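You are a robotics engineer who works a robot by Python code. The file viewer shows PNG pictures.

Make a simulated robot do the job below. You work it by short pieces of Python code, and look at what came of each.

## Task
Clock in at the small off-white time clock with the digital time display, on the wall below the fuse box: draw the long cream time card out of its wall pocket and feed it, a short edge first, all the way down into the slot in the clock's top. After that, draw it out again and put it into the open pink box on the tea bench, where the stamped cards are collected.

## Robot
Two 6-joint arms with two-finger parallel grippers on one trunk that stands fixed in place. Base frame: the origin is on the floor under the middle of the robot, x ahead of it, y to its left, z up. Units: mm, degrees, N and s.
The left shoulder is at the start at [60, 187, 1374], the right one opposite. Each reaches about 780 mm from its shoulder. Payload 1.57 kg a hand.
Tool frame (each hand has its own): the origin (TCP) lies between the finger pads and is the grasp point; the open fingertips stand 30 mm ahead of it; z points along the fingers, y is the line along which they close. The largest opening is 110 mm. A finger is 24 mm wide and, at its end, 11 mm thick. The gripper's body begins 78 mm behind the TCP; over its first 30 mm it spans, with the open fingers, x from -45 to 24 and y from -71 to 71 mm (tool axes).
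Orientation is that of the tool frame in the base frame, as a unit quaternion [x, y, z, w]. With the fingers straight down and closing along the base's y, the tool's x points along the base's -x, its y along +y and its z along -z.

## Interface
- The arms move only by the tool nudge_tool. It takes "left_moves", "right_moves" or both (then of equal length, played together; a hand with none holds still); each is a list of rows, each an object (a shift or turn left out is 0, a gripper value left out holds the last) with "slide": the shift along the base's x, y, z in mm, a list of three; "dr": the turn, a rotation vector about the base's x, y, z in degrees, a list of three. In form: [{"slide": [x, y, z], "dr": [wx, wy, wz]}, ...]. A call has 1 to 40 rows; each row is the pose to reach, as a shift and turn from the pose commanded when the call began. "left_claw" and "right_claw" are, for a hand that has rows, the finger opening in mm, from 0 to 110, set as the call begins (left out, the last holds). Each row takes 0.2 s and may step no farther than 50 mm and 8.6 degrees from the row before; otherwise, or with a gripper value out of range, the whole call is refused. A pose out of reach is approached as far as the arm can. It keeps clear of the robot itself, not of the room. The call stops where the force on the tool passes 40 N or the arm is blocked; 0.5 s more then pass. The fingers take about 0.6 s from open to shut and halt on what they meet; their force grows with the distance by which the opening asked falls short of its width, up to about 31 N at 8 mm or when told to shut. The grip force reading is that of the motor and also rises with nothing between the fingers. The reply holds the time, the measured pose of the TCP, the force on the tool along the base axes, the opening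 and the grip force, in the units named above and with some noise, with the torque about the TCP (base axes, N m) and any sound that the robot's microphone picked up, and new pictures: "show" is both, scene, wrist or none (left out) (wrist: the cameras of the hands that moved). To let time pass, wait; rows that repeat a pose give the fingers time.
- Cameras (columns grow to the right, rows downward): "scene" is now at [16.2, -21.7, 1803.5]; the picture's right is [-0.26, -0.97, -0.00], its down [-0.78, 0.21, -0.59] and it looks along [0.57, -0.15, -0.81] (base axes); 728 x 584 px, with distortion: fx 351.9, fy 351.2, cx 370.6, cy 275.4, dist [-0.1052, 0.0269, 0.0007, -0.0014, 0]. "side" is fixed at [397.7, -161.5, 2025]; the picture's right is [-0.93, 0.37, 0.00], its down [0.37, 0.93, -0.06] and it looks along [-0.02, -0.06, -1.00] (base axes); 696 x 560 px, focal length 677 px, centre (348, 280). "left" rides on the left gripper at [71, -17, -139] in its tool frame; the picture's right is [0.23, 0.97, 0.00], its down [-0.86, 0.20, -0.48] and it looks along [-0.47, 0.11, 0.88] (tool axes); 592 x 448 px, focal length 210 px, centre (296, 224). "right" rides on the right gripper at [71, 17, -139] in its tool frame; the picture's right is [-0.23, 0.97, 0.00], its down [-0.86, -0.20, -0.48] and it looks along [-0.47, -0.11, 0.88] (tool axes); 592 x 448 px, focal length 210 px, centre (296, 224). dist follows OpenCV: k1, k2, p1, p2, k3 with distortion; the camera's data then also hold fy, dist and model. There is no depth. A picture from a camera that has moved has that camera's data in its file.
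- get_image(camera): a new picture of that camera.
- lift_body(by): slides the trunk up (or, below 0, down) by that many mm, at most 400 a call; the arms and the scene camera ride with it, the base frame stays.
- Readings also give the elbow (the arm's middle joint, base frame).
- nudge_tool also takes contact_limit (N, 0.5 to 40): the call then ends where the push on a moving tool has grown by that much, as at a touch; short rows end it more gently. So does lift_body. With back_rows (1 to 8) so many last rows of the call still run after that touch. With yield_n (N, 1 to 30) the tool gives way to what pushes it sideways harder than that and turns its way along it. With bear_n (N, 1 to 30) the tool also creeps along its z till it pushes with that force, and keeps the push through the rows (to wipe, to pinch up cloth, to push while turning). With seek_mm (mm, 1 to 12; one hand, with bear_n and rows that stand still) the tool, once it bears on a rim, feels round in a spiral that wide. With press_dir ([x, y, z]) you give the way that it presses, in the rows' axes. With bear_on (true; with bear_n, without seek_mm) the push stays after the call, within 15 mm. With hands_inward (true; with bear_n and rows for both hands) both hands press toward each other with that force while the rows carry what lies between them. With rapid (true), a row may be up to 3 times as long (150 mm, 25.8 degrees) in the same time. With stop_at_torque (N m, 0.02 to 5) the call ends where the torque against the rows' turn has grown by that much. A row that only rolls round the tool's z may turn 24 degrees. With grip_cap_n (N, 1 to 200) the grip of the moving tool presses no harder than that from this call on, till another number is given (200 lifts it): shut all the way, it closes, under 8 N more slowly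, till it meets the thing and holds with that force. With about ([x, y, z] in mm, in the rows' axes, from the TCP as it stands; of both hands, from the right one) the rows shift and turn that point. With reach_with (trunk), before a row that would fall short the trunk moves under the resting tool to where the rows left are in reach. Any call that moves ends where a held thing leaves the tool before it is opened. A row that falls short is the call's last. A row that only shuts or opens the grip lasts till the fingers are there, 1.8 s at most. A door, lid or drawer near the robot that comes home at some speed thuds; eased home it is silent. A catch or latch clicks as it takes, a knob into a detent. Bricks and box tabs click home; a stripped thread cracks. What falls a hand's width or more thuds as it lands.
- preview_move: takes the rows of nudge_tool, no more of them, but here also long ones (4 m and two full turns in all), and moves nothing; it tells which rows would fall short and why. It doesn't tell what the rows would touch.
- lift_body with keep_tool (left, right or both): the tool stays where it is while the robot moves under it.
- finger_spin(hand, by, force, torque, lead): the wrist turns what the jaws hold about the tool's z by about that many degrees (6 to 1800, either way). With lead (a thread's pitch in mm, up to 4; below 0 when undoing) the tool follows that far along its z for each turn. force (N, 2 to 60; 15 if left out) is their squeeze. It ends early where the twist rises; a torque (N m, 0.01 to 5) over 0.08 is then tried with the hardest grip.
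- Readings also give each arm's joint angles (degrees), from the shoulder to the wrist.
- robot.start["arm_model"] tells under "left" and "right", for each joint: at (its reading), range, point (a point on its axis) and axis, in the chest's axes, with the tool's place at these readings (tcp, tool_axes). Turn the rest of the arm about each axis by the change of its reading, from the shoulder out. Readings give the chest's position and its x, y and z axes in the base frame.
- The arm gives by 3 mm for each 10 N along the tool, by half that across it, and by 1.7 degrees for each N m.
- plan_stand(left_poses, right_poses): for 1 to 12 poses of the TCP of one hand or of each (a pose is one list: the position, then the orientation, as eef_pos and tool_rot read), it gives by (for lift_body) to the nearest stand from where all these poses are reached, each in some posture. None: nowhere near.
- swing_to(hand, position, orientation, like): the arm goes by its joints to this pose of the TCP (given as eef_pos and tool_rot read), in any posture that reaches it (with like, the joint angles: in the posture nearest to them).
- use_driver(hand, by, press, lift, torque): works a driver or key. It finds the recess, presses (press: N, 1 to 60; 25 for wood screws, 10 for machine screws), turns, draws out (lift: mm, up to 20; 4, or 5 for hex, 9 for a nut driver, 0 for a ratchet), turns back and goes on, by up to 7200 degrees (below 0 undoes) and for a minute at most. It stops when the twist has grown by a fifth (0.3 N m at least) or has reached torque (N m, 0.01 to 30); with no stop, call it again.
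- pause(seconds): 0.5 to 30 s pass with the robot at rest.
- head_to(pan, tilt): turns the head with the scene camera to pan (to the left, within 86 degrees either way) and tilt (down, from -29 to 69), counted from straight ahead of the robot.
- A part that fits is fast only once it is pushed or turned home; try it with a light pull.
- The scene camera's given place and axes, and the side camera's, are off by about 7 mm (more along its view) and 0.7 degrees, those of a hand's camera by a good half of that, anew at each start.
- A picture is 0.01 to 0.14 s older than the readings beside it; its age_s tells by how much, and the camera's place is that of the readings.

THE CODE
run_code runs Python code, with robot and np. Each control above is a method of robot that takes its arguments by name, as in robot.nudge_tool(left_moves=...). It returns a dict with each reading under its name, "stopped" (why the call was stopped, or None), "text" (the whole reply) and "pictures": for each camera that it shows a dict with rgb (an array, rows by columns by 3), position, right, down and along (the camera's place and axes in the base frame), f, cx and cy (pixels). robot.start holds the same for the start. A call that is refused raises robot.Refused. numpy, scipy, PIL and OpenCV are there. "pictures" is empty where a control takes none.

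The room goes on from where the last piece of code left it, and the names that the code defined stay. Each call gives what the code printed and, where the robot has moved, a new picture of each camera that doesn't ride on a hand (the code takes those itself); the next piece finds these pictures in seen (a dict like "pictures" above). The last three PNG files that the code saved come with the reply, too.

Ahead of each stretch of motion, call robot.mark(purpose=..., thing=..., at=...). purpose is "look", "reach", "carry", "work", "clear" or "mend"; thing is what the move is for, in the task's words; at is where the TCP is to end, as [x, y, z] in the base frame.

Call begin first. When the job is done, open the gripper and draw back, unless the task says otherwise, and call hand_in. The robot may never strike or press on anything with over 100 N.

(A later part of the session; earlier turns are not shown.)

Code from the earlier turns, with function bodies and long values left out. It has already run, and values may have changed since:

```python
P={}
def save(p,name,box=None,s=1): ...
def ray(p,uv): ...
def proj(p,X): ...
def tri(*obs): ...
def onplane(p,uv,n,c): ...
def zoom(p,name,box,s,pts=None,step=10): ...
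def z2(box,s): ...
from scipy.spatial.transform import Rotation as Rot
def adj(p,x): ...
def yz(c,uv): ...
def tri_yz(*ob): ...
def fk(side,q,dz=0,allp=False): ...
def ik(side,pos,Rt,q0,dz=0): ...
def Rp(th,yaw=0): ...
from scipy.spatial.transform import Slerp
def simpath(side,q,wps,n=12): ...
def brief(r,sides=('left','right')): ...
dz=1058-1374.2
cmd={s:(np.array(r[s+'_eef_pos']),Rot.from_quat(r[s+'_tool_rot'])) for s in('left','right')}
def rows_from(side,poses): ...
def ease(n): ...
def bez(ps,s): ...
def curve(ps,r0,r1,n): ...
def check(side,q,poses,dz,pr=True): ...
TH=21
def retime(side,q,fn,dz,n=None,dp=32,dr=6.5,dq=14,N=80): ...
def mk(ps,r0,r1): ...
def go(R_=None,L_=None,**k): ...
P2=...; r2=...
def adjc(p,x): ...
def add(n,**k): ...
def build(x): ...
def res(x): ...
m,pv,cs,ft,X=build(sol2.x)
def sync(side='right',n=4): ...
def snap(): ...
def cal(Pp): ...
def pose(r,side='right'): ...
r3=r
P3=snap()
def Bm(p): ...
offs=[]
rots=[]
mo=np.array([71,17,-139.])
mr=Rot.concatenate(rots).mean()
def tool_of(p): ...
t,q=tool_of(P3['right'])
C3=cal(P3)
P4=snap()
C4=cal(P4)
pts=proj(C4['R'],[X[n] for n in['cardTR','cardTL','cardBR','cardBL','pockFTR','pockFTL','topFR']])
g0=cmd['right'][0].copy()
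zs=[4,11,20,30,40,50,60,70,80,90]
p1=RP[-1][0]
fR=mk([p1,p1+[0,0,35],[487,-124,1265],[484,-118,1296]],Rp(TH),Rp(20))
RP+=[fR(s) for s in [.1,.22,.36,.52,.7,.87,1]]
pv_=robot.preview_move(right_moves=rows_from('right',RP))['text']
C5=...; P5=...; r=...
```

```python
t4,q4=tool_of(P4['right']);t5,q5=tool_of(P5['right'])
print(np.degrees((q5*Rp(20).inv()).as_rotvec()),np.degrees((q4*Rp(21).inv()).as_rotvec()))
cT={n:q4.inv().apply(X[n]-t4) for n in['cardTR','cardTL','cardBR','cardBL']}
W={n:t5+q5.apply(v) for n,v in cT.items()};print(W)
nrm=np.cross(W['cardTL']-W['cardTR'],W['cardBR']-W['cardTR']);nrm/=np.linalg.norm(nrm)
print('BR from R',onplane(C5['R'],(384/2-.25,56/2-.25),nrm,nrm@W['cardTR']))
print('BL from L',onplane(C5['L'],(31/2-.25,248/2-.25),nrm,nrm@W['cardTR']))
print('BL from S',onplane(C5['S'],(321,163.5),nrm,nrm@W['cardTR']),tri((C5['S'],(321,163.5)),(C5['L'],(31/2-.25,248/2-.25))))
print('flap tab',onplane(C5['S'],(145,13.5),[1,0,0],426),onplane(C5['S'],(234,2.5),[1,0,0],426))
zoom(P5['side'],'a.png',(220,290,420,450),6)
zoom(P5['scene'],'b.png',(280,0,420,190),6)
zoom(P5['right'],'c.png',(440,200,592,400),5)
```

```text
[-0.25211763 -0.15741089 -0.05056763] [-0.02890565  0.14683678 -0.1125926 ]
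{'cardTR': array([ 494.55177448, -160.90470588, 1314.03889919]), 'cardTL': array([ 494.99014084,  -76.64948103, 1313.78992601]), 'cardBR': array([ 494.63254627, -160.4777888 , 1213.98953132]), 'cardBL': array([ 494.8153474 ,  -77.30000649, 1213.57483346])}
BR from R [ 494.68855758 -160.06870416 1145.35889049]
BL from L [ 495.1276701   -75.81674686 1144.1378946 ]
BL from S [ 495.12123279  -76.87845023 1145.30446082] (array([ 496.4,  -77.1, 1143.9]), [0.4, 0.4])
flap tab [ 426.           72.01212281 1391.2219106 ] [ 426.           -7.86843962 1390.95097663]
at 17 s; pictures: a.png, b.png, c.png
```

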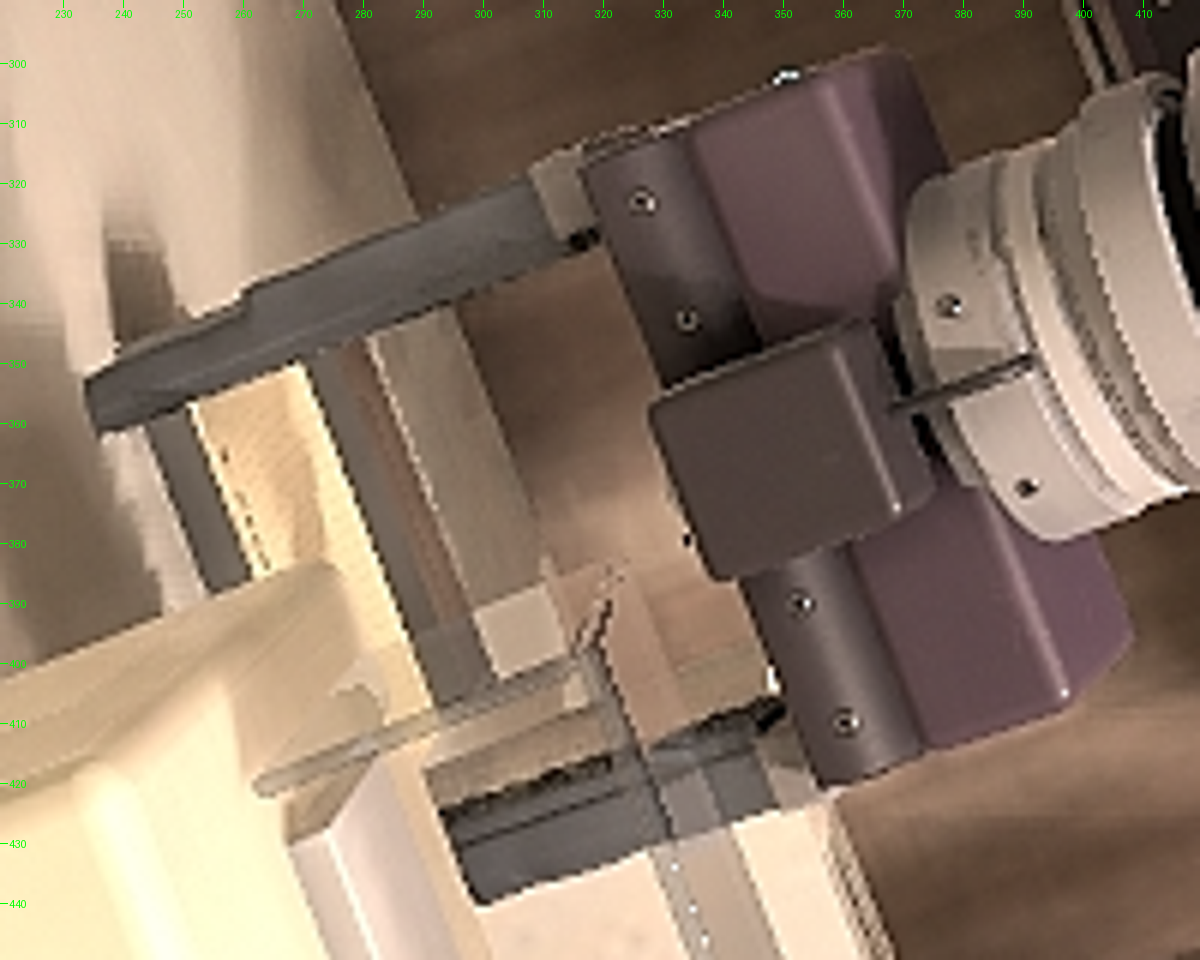

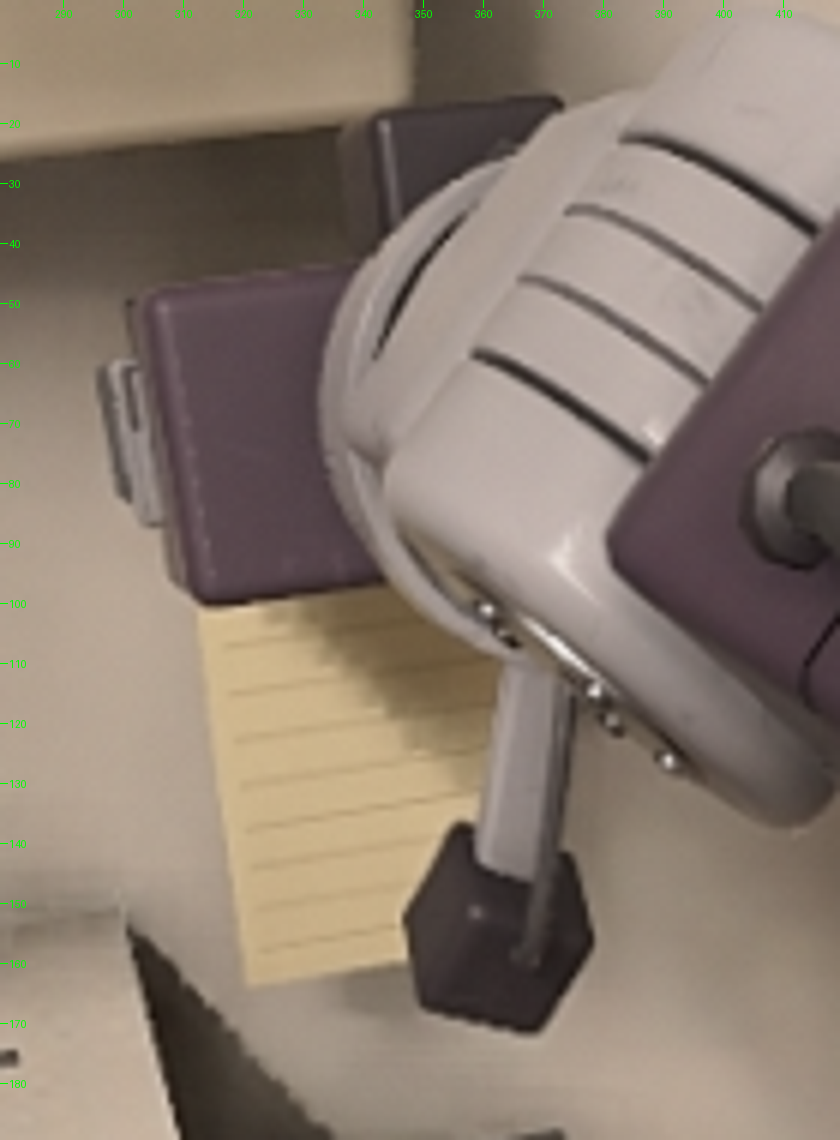

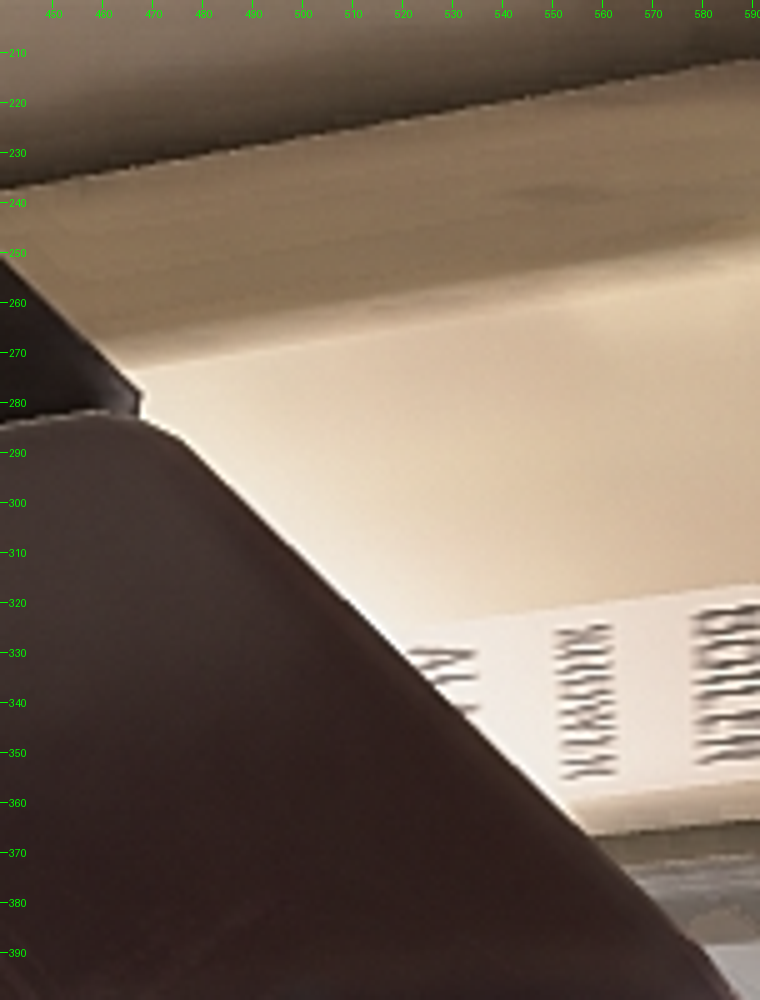

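```python
h=z2((220,290),6)
print('side bottom',onplane(C5['D'],h(301,365),[0,0,1],1144.5),onplane(C5['D'],h(430,690),[0,0,1],1144.5),'top',onplane(C5['D'],h(186,408),[0,0,1],1314))
cmd['right']=(t5.copy(),Rp(20))
E=np.array([477.9,30.0,1297])
RP=curve([t5,[480,-110,1308],[477.9,25,1306],E],Rp(20),Rp(20),9)
check('right',r['right_joint angles'],RP,dz)
pv_=robot.preview_move(right_moves=rows_from('right',RP))['text'];print(pv_)
if pv_.startswith('every row'):
    robot.mark(purpose='carry',thing='time card to the slot of the time clock',at=E.tolist())
    r=go(RP);r6=r
    P6=snap();C6=cal(P6);t6,q6=tool_of(P6['right']);print(t6,np.degrees((q6*Rp(20).inv()).as_rotvec()))
    zoom(P6['left'],'a.png',(40,90,220,200),7);zoom(P6['side'],'b.png',(280,420,380,540),9);zoom(P6['scene'],'c.png',(190,120,330,230),8)
```

```text
side bottom [ 495.14290759 -158.37879849 1144.5       ] [ 494.42796509  -83.86772661 1144.5       ] top [ 496.18961681 -158.45022977 1314.        ]
[ 483. -115. 1298.] [-20. -15.   0. 104. -42.  29.  45.] 0.0 wrist [ 255. -115. 1381.]
[ 482. -104. 1301.] [-23. -14.   0. 103. -45.  31.  49.] 0.0 wrist [ 254. -104. 1384.]
[ 481.  -85. 1303.] [-28. -13.   0. 101. -50.  35.  54.] 0.0 wrist [ 253.  -84. 1386.]
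[ 480.  -58. 1304.] [-34. -10.   0.  98. -55.  40.  60.] 0.0 wrist [ 252.  -58. 1387.]
[ 479.  -28. 1304.] [-40.  -7.   0.  95. -59.  45.  65.] 0.0 wrist [ 251.  -28. 1387.]
[ 478.   -2. 1303.] [-44.  -4.   0.  92. -61.  48.  69.] 0.0 wrist [ 250.   -2. 1386.]
[ 478.   17. 1301.] [-47.  -1.   0.  90. -62.  51.  71.] 0.0 wrist [ 250.   17. 1384.]
[ 478.   27. 1299.] [-48.   0.   0.  89. -63.  52.  72.] 0.0 wrist [ 250.   27. 1382.]
[ 478.   30. 1297.] [-49.   1.   0.  88. -64.  52.  73.] 0.0 wrist [ 250.   30. 1380.]
every row is in reach
t 19.3 stopped None chest [0.1, -0.2, 1058.1]
right [477.7, 31.6, 1298.4] [-0.001, 0.818, 0.0, 0.575] F [-0.3, 0.2, -0.4] T [0.01, 0.02, -0.02] w 82.9 11.9 q [-49.3, 0.8, 0.0, 88.6, -64.1, 52.4, 72.9]
["right joints allow a turn about the tool's z of: [100.0, -240.0]"]
[ 477.24590128   31.14799811 1297.82718565] [ 0.05113371 -0.24597012  0.09818634]
at 19 s; pictures: scene, side, a.png, b.png, c.png
```

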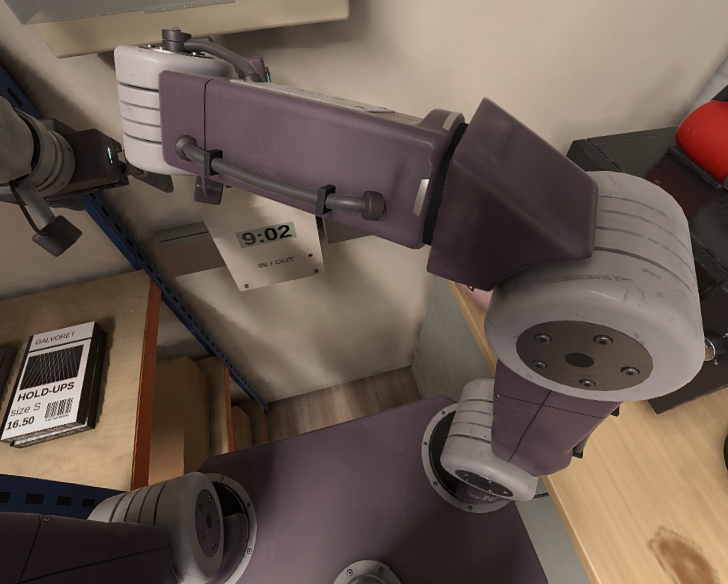

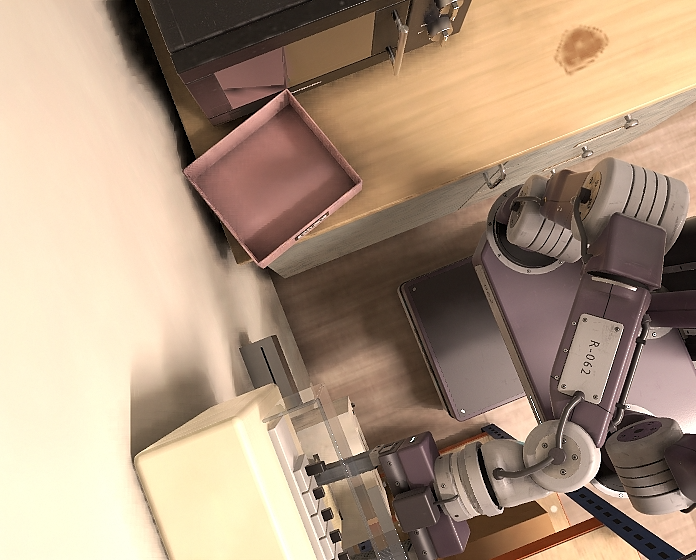

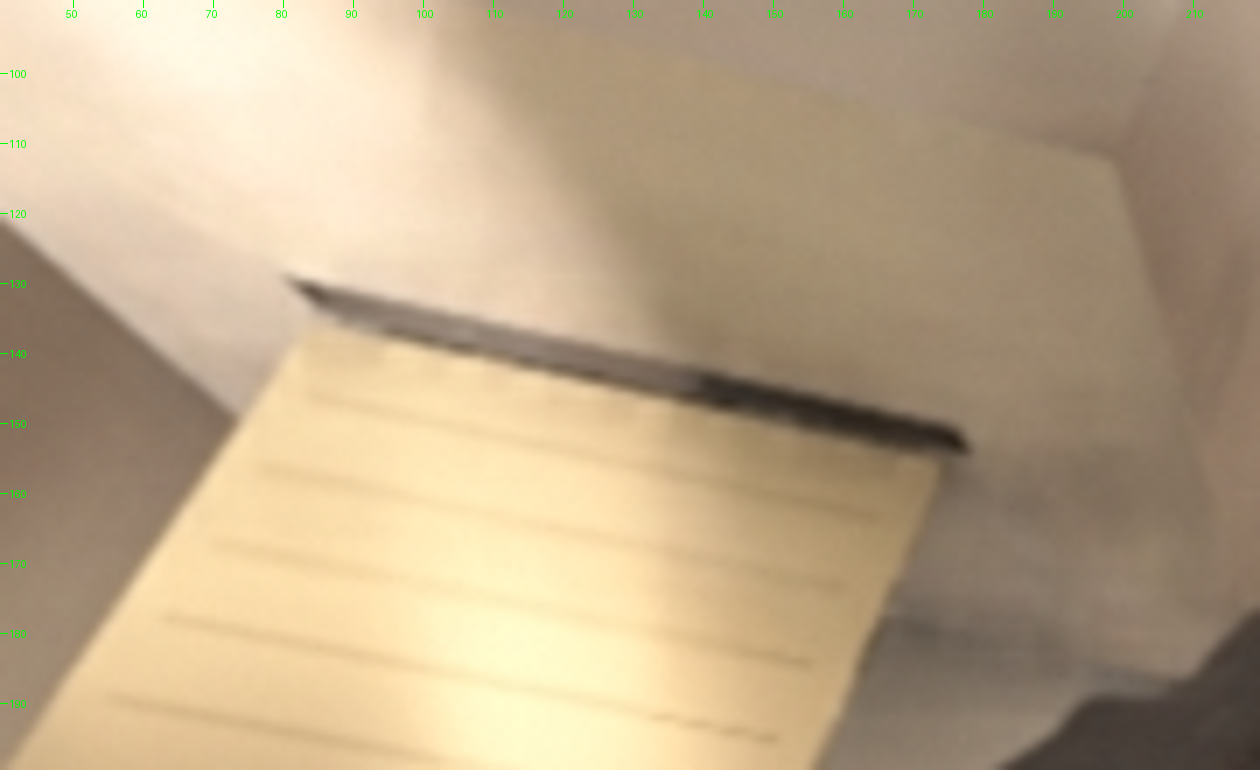

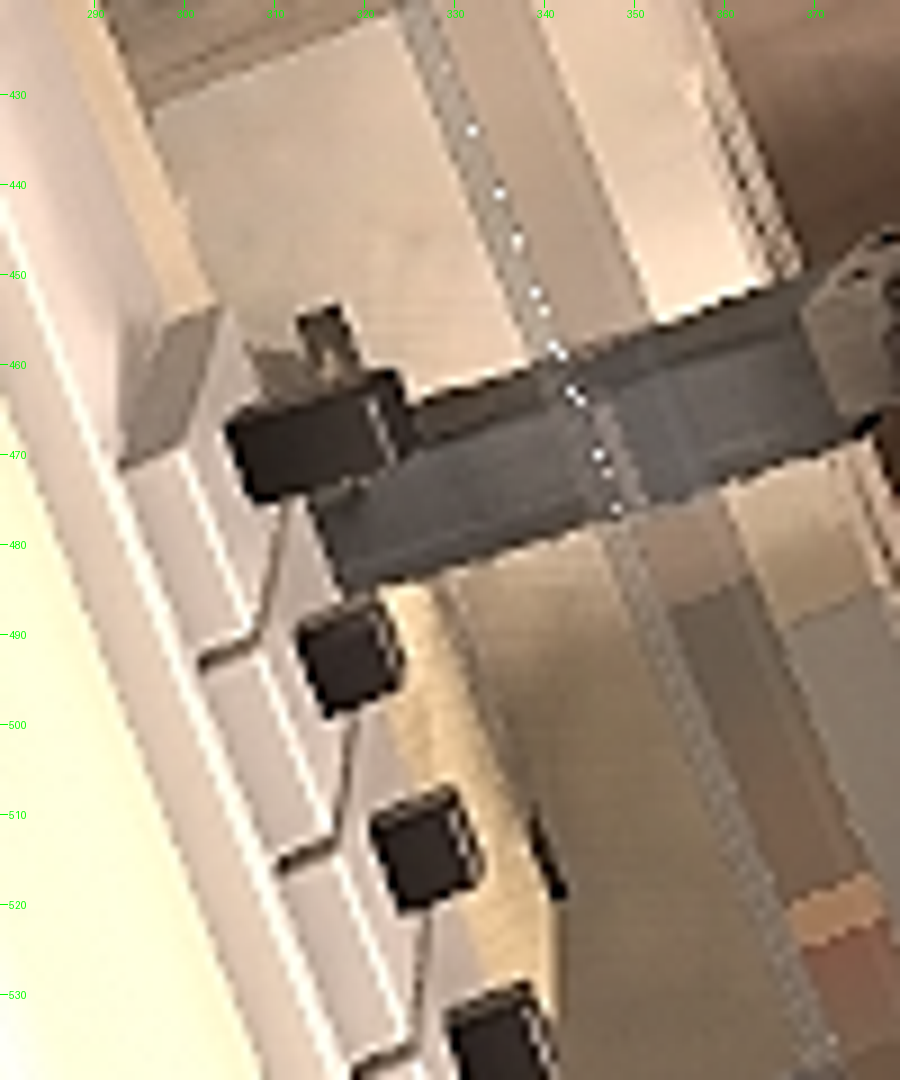

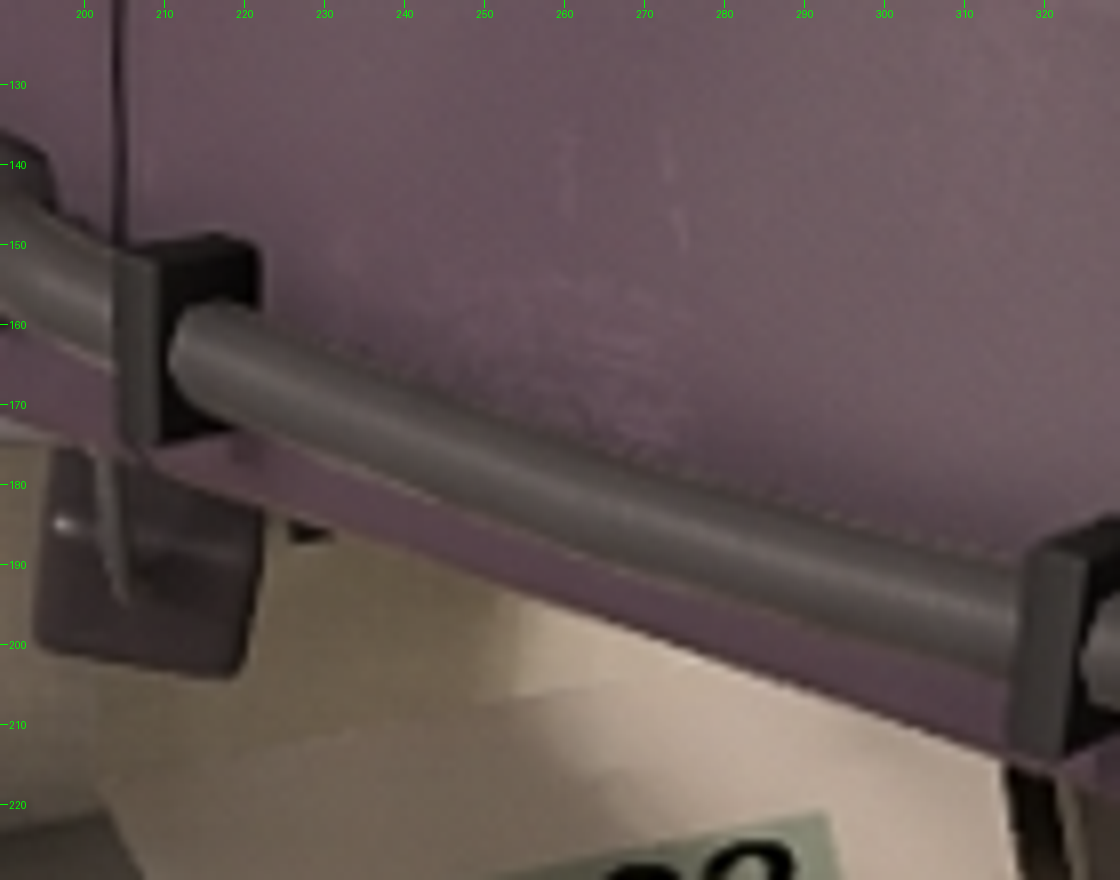

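```python
cT['botR']=q5.inv().apply(np.array([494.9,-160.0,1144.8])-t5);cT['botL']=q5.inv().apply(np.array([495,-76.3,1144.5])-t5)
W={n:(t6+q6.apply(v)).round(1) for n,v in cT.items()};print(W)
h=z2((40,90),7);h2=z2((280,420),9)
Lc=cs['L2']
for uv in[(314,320),(947,458)]: print('L',onplane(Lc,h(*uv),[0,0,1],W['botL'][2]).round(1),onplane(Lc,h(*uv),[1,0,0],489).round(1))
for uv in[(4,768),(808,768)]: print('L up',onplane(Lc,h(*uv),[1,0,0],489).round(1))
for uv in[(282,275),(316,305),(958,428),(974,456)]: print('slot',onplane(Lc,h(*uv),[0,0,1],1140.1).round(1))
for uv in[(322,335),(552,897)]: print('D',onplane(cs['D'],h2(*uv),[0,0,1],W['botL'][2]).round(1))
zoom(P6['right'],'a.png',(150,0,330,80),7,proj(C6['R'],[X['slotR'],X['slotL'],W['botR']]))
```

```text
{'cardTR': array([ 487.9,  -10.7, 1315.7]), 'cardTL': array([ 488.2,   73.6, 1315.9]), 'cardBR': array([ 488.2,   -9.7, 1215.6]), 'cardBL': array([ 488.1,   73.5, 1215.7]), 'botR': array([ 488.6,   -8.9, 1146.5]), 'botL': array([ 488.4,   74.8, 1146.6])}
L [ 485.2   -6.9 1146.6] [ 489.   -10.7 1144.2]
L [ 484.5   75.7 1146.6] [ 489.    73.1 1143.7]
L up [ 489.   -11.6 1215.1]
L up [ 489.    72.8 1195.1]
slot [ 486.1  -14.6 1140.1]
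slot [ 491.5  -14.  1140.1]
slot [ 486.2   74.4 1140.1]
slot [ 492.4   74.6 1140.1]
D [ 489.4  -11.4 1146.6]
D [ 487.7   73.  1146.6]
at 19 s; pictures: a.png
```

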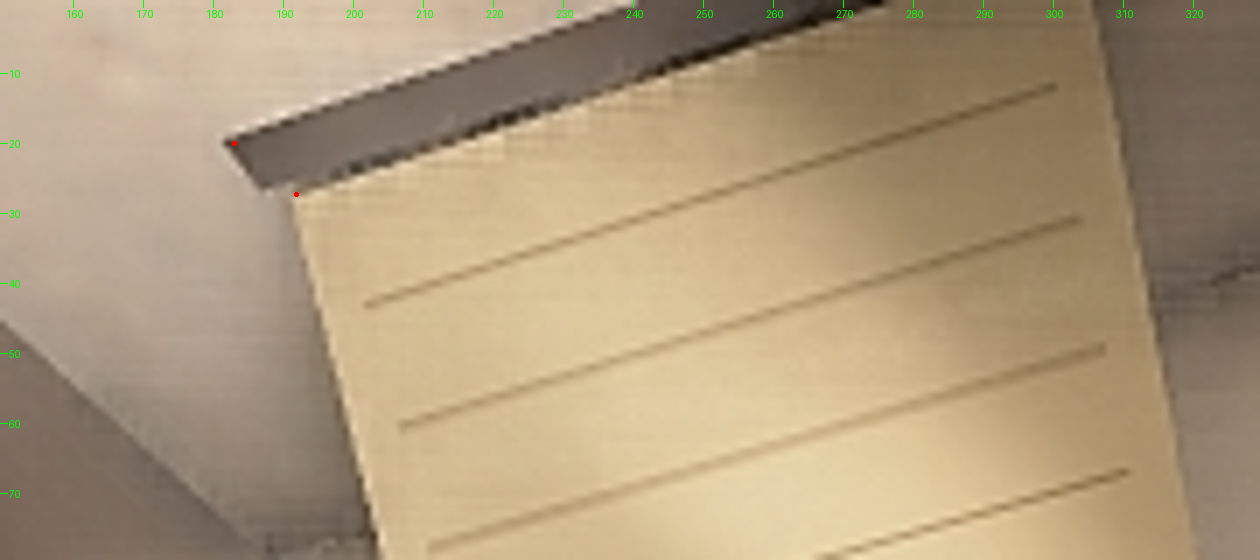

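```python
h=z2((150,0),7)
print([onplane(C6['R'],h(*uv),[0,0,1],1140.1).round(1) for uv in[(222,141),(262,190)]],onplane(C6['R'],h(292,197),[1,0,0],488.6))
cmd['right']=(t6.copy(),Rp(20))
ds=[1.5,4,7,11]+list(np.arange(16,62,5))
ds+=list(np.linspace(ds[-1],t6[2]-1166,40-len(ds)+1)[1:])
RP=[(t6+[.5,-1.1,-d_],Rp(20)) for d_ in ds]
pv_=robot.preview_move(right_moves=rows_from('right',RP))['text'];print(pv_)
if pv_.startswith('every row'):
    robot.mark(purpose='work',thing='feed the time card all the way down into the slot of the time clock',at=[477.7,30.0,1190])
    r=go(RP,contact_limit=5);r7=r
    P7=snap();C7=cal(P7);t7,q7=tool_of(P7['right']);print(t7,np.degrees((q7*Rp(20).inv()).as_rotvec()))
    save(P7['left'],'a.png',None,2);save(P7['right'],'b.png',None,2)
```

```text
[array([ 488.3,  -15. , 1140.1]), array([ 494.9,  -14.8, 1140.1])] [ 488.6          -9.41663019 1146.62202174]
every row is in reach
t 24.2 stopped stopped in row 22 (right hand): the force on the tool changed by as much as was asked; the commanded pose now lies on the row's line, as far along as the tool got chest [-0.1, -0.3, 1058.0]
right [477.0, 30.4, 1223.0] [0.0, 0.818, 0.0, 0.575] F [-0.7, 0.3, 1.5] T [0.0, -0.05, 0.03] w 82.9 11.9 q [-49.1, 0.7, 0.0, 105.7, -78.0, 46.5, 94.1]
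["right joints allow a turn about the tool's z of: [80.0, -260.0]", "stopped in row 22 (right hand): the force on the tool changed by as much as was asked; the commanded pose now lies on the row's line, as far along as the tool got"]
[ 477.0119006    30.76887855 1221.30898893] [-0.01307803 -0.08424778  0.13480958]
at 24 s; pictures: scene, side, a.png, b.png
```

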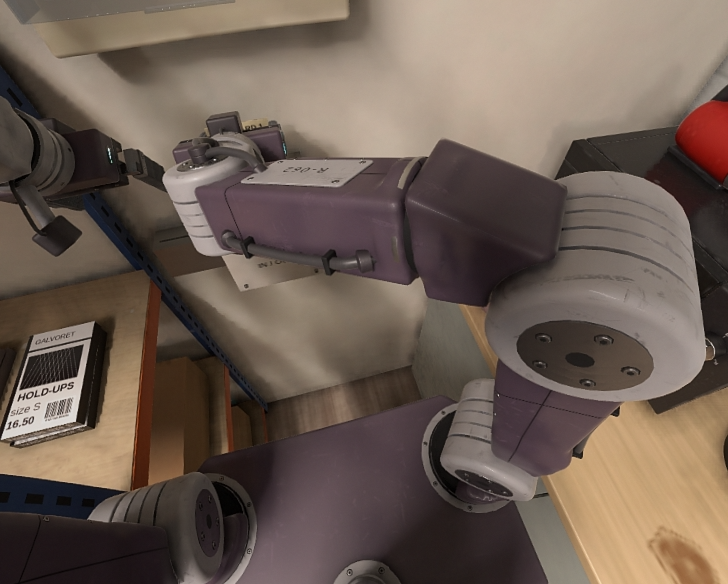

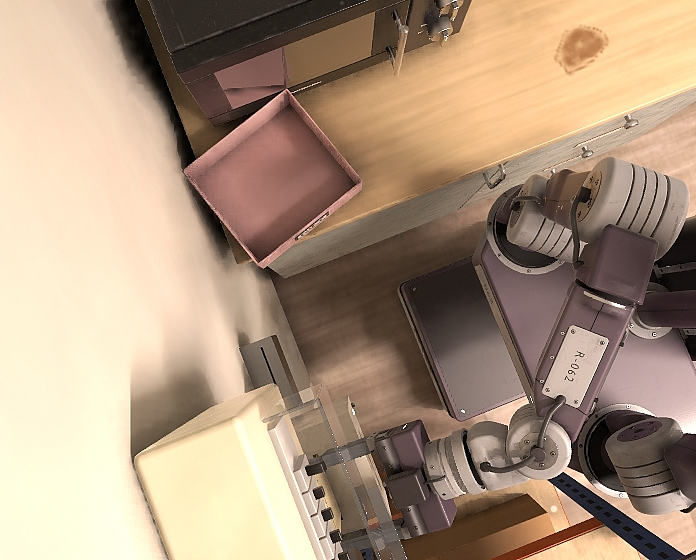

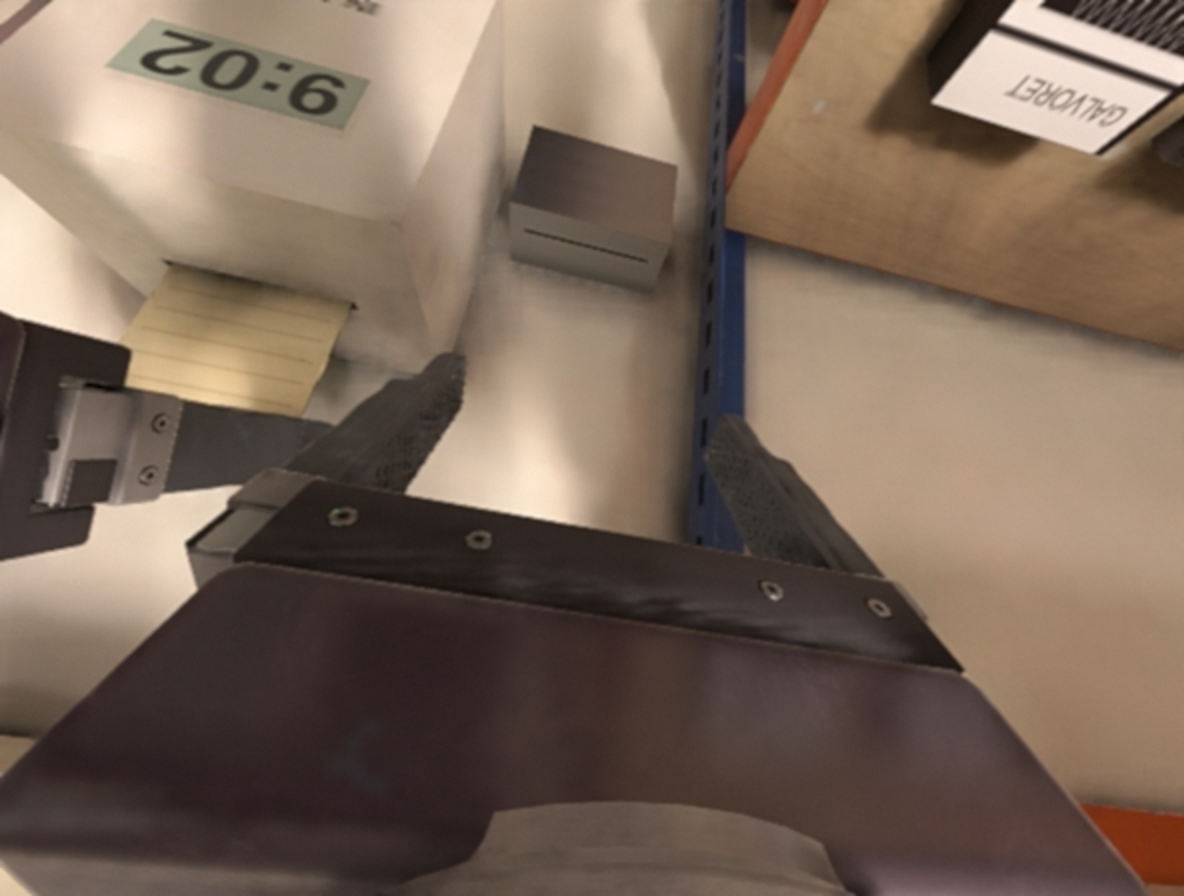

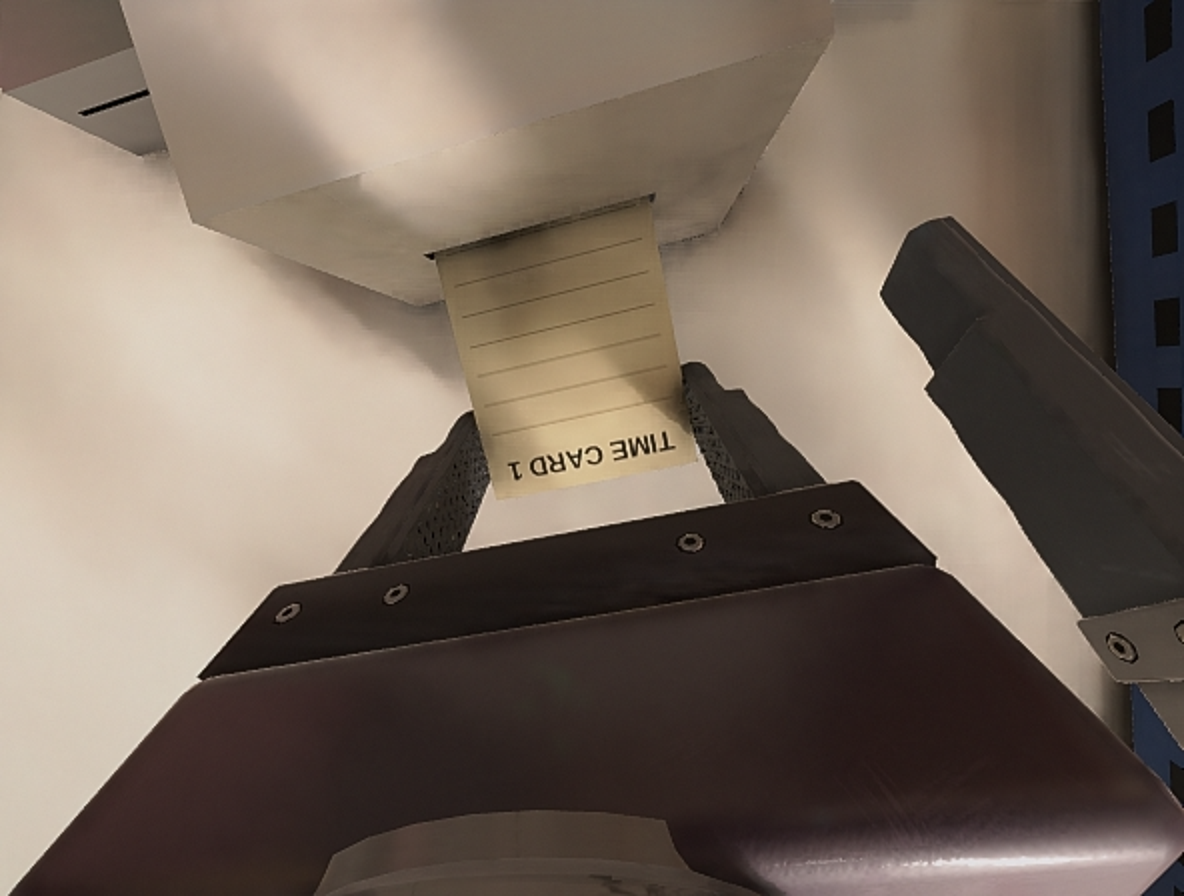

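```python
cmd['right']=(t7.copy(),Rp(20))
robot.mark(purpose='work',thing='press the time card home in the slot of the time clock',at=(t7+[0,0,-2]).tolist())
RP=[(t7+[0,0,-d_],Rp(20)) for d_ in [.7,1.4,2.1,2.8,3.5,4.2,5,6]]
r=go(RP,contact_limit=9);r8=r
P8=snap();C8=cal(P8);t8,q8=tool_of(P8['right']);print(t8,np.degrees((q8*Rp(20).inv()).as_rotvec()))
zoom(P7['right'],'a.png',(190,80,380,270),5);zoom(P8['right'],'b.png',(190,80,380,270),5)
im=np.hstack([Pp['side']['rgb'][385:435,330:380] for Pp in (P2,P6,P7,P8)]);save(im,'c.png',None,6)
```

```text
t 26.3 stopped stopped in row 8 (right hand): the force on the tool changed by as much as was asked; the commanded pose now lies on the row's line, as far along as the tool got chest [-0.1, -0.3, 1058.0]
right [476.8, 30.6, 1223.0] [0.0, 0.818, 0.0, 0.575] F [-0.5, -0.2, 2.3] T [-0.02, -0.09, -0.01] w 82.9 11.8 q [-49.1, 0.7, 0.0, 105.7, -78.0, 46.6, 94.1]
["right joints allow a turn about the tool's z of: [80.0, -260.0]", "stopped in row 8 (right hand): the force on the tool changed by as much as was asked; the commanded pose now lies on the row's line, as far along as the tool got"]
[ 476.80489074   30.96887491 1221.26485299] [-0.00788907 -0.10547607  0.13545613]
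at 26 s; pictures: scene, side, a.png, b.png, c.png
```

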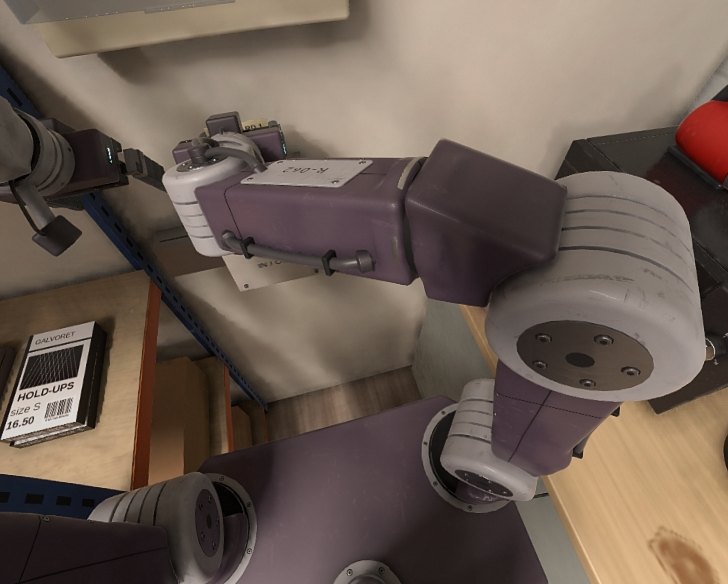

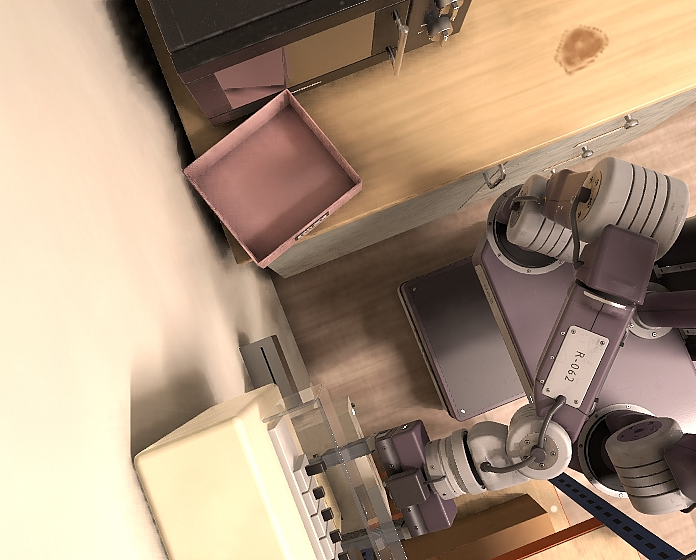

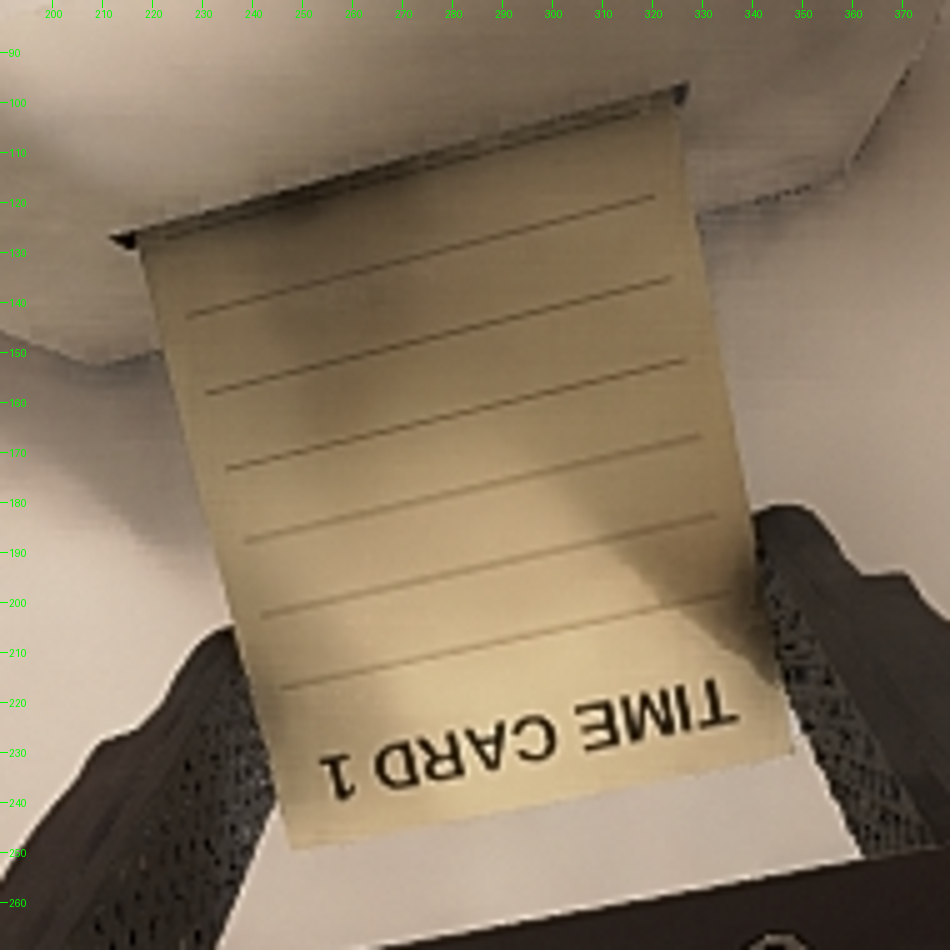

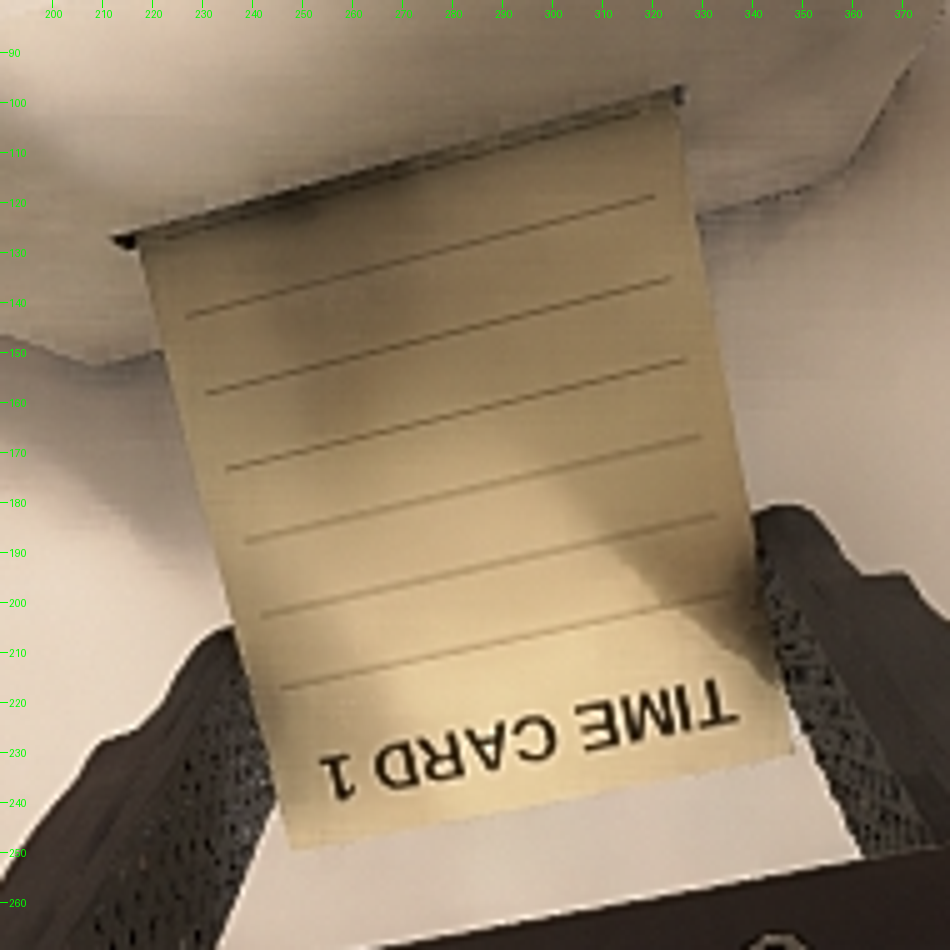

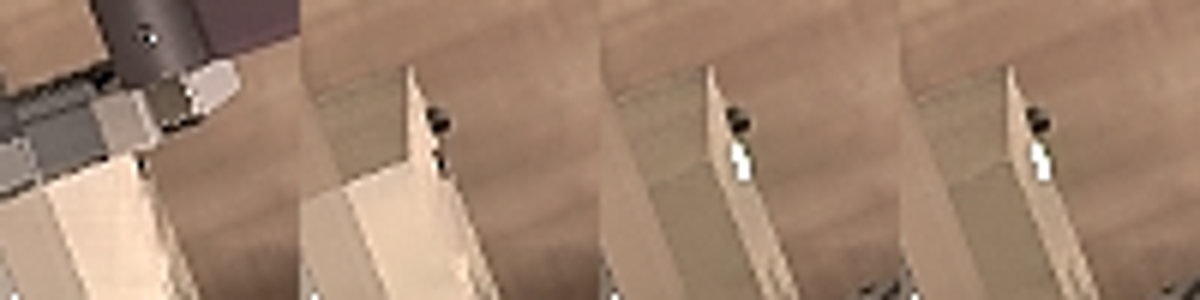

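```python
bc=np.mean([X['box'+k] for k in 'ABCD'],0);u=(X['boxA']+X['boxB']-X['boxC']-X['boxD']);u[2]=0;u/=np.linalg.norm(u);v=np.array([-u[1],u[0],0])
yaw=np.degrees(np.arctan2(u[1],u[0]));RF=Rp(94,yaw)
bot=(cT['botR']+cT['botL'])/2
F=np.array([bc[0],bc[1],863])-93*u+8*v-RF.apply(bot);print(bc,yaw,bot,F)
cmd['right']=(t8.copy(),Rp(20))
s0=np.array([477.5,30.3,t8[2]])
RP=[(s0+[0,0,z],Rp(20)) for z in [6,18,33,49,63,74]]+[(s0+[0,-3,81],Rp(20)),(s0+[0,-18,83],Rp(20)),(s0+[1,-45,83],Rp(20)),(s0+[3,-78,83],Rp(20)),(s0+[5,-113,83],Rp(20))]
p1=RP[-1][0];H=F+[0,0,78]
sl=Slerp([0,1],Rot.concatenate([Rp(20),RF]))
n=17
for i in range(1,n+1):
    s=i/n; s=s+0.55*s*s*(1-s)
    w=np.clip((s-.04)/.93,0,1);w=.6*w+.4*(3*w*w-2*w**3)
    RP.append((bez([p1,[492,-270,1308],[H[0],H[1],1170],H],s),sl(w)))
q=r['right_joint angles']
for p,rt in RP:
    q,e_=ik('right',p,rt,q,dz);T,A,pts=fk('right',q,dz,True)
    print(p.round(0),q.round(0),round(e_,1),'wr',pts[5].round(0),'botL',(p+rt.apply(cT['botL'])).round(0),'blk',(p+rt.apply([-45,17,-78])).round(0))
pv_=robot.preview_move(right_moves=rows_from('right',RP+[(F,RF)]))['text'];print(pv_)
```

```text
[ 414.18786344 -421.49866094  930.07456326] 17.262828645892082 [138.59828989   1.67667291  61.72671559] [ 459.64509486 -400.75104819  914.90822444]
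[ 478.   30. 1227.] [-49.   1.   0. 104. -77.  47.  92.] 0.0 wr [ 249.   30. 1310.] botL [ 488.   74. 1076.] blk [ 420.   47. 1296.]
[ 478.   30. 1239.] [-49.   0.   0. 102. -74.  47.  89.] 0.0 wr [ 249.   30. 1322.] botL [ 488.   74. 1088.] blk [ 420.   47. 1308.]
[ 478.   30. 1254.] [-49.   0.   0.  99. -71.  48.  84.] 0.0 wr [ 249.   30. 1337.] botL [ 488.   74. 1103.] blk [ 420.   47. 1323.]
[ 478.   30. 1270.] [-49.   0.   0.  95. -68.  50.  80.] 0.0 wr [ 249.   30. 1353.] botL [ 488.   74. 1119.] blk [ 420.   47. 1339.]
[ 478.   30. 1284.] [-49.   0.   0.  92. -66.  51.  76.] 0.0 wr [ 249.   30. 1367.] botL [ 488.   74. 1133.] blk [ 420.   47. 1353.]
[ 478.   30. 1295.] [-49.   1.   0.  89. -64.  52.  73.] 0.0 wr [ 249.   30. 1378.] botL [ 488.   74. 1144.] blk [ 420.   47. 1364.]
[ 478.   27. 1302.] [-48.   1.   0.  88. -63.  52.  71.] 0.0 wr [ 249.   27. 1385.] botL [ 488.   71. 1151.] blk [ 420.   44. 1371.]
[ 478.   12. 1304.] [-46.  -2.   0.  90. -62.  51.  70.] 0.0 wr [ 249.   12. 1387.] botL [ 488.   56. 1153.] blk [ 420.   29. 1373.]
[ 478.  -15. 1304.] [-42.  -5.   0.  94. -60.  47.  67.] 0.0 wr [ 250.  -15. 1387.] botL [ 489.   29. 1153.] blk [ 421.    2. 1373.]
[ 480.  -48. 1304.] [-36.  -9.   0.  97. -56.  41.  62.] 0.0 wr [ 252.  -48. 1387.] botL [ 491.   -4. 1153.] blk [ 423.  -31. 1373.]
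[ 482.  -83. 1304.] [-28. -12.   0. 100. -50.  35.  54.] 0.0 wr [ 254.  -83. 1387.] botL [ 493.  -39. 1153.] blk [ 425.  -66. 1373.]
[ 484. -116. 1303.] [-20. -15.   0. 101. -37.  31.  40.] 0.0 wr [ 257. -117. 1391.] botL [ 492.  -73. 1152.] blk [ 427.  -99. 1373.]
[ 484. -150. 1299.] [-10. -15.   0.  99. -16.  31.  16.] 0.0 wr [ 263. -152. 1401.] botL [ 482. -108. 1147.] blk [ 432. -133. 1373.]
[ 484. -183. 1292.] [  0. -13.   0.  96.   2.  37.  -4.] 0.0 wr [ 272. -188. 1410.] botL [ 469. -143. 1140.] blk [ 437. -166. 1369.]
[ 483. -215. 1281.] [  9. -10.   0.  91.  13.  45. -18.] 0.0 wr [ 283. -222. 1418.] botL [ 453. -178. 1130.] blk [ 443. -198. 1361.]
[ 481. -246. 1266.] [ 16.  -6.   0.  86.  18.  53. -26.] 0.0 wr [ 296. -254. 1423.] botL [ 435. -212. 1119.] blk [ 449. -228. 1350.]
[ 479. -275. 1248.] [ 21.  -1.   0.  80.  19.  62. -31.] 0.0 wr [ 312. -284. 1425.] botL [ 416. -244. 1106.] blk [ 456. -256. 1335.]
[ 476. -300. 1227.] [ 25.   5.   0.  74.  18.  69. -35.] 0.0 wr [ 331. -310. 1422.] botL [ 397. -274. 1093.] blk [ 463. -281. 1316.]
[ 473. -323. 1204.] [ 27.  11.   0.  68.  16.  75. -37.] 0.0 wr [ 351. -333. 1414.] botL [ 379. -301. 1079.] blk [ 469. -302. 1293.]
[ 470. -343. 1179.] [ 28.  16.   0.  63.  13.  80. -39.] 0.0 wr [ 372. -352. 1401.] botL [ 363. -325. 1065.] blk [ 476. -321. 1268.]
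[ 468. -360. 1153.] [ 28.  22.   0.  60.  10.  84. -41.] 0.0 wr [ 393. -366. 1384.] botL [ 349. -346. 1050.] blk [ 482. -336. 1240.]
[ 465. -373. 1127.] [ 28.  26.   0.  57.   7.  86. -42.] 0.0 wr [ 412. -378. 1364.] botL [ 337. -363. 1035.] blk [ 487. -347. 1212.]
[ 463. -384. 1100.] [ 28.  30.   0.  56.   4.  88. -43.] 0.0 wr [ 430. -386. 1341.] botL [ 328. -376. 1019.] blk [ 491. -356. 1183.]
[ 462. -391. 1074.] [ 28.  34.   0.  55.   2.  88. -44.] 0.0 wr [ 445. -391. 1317.] botL [ 321. -387. 1003.] blk [ 495. -363. 1155.]
[ 461. -396. 1050.] [ 27.  37.   0.  55.  -0.  87. -44.] 0.0 wr [ 458. -394. 1293.] botL [ 316. -394.  987.] blk [ 498. -366. 1128.]
[ 460. -399. 1028.] [ 27.  39.   0.  56.  -2.  86. -44.] 0.0 wr [ 468. -395. 1271.] botL [ 313. -398.  971.] blk [ 501. -368. 1104.]
[ 460. -400. 1009.] [ 27.  41.   0.  57.  -3.  85. -44.] 0.0 wr [ 476. -395. 1251.] botL [ 311. -401.  957.] blk [ 503. -369. 1084.]
[ 460. -401.  993.] [ 27.  41.   0.  60.  -3.  82. -43.] 0.0 wr [ 476. -396. 1235.] botL [ 311. -401.  941.] blk [ 503. -370. 1068.]
every row is in reach
at 26 s; pictures: scene, side
```

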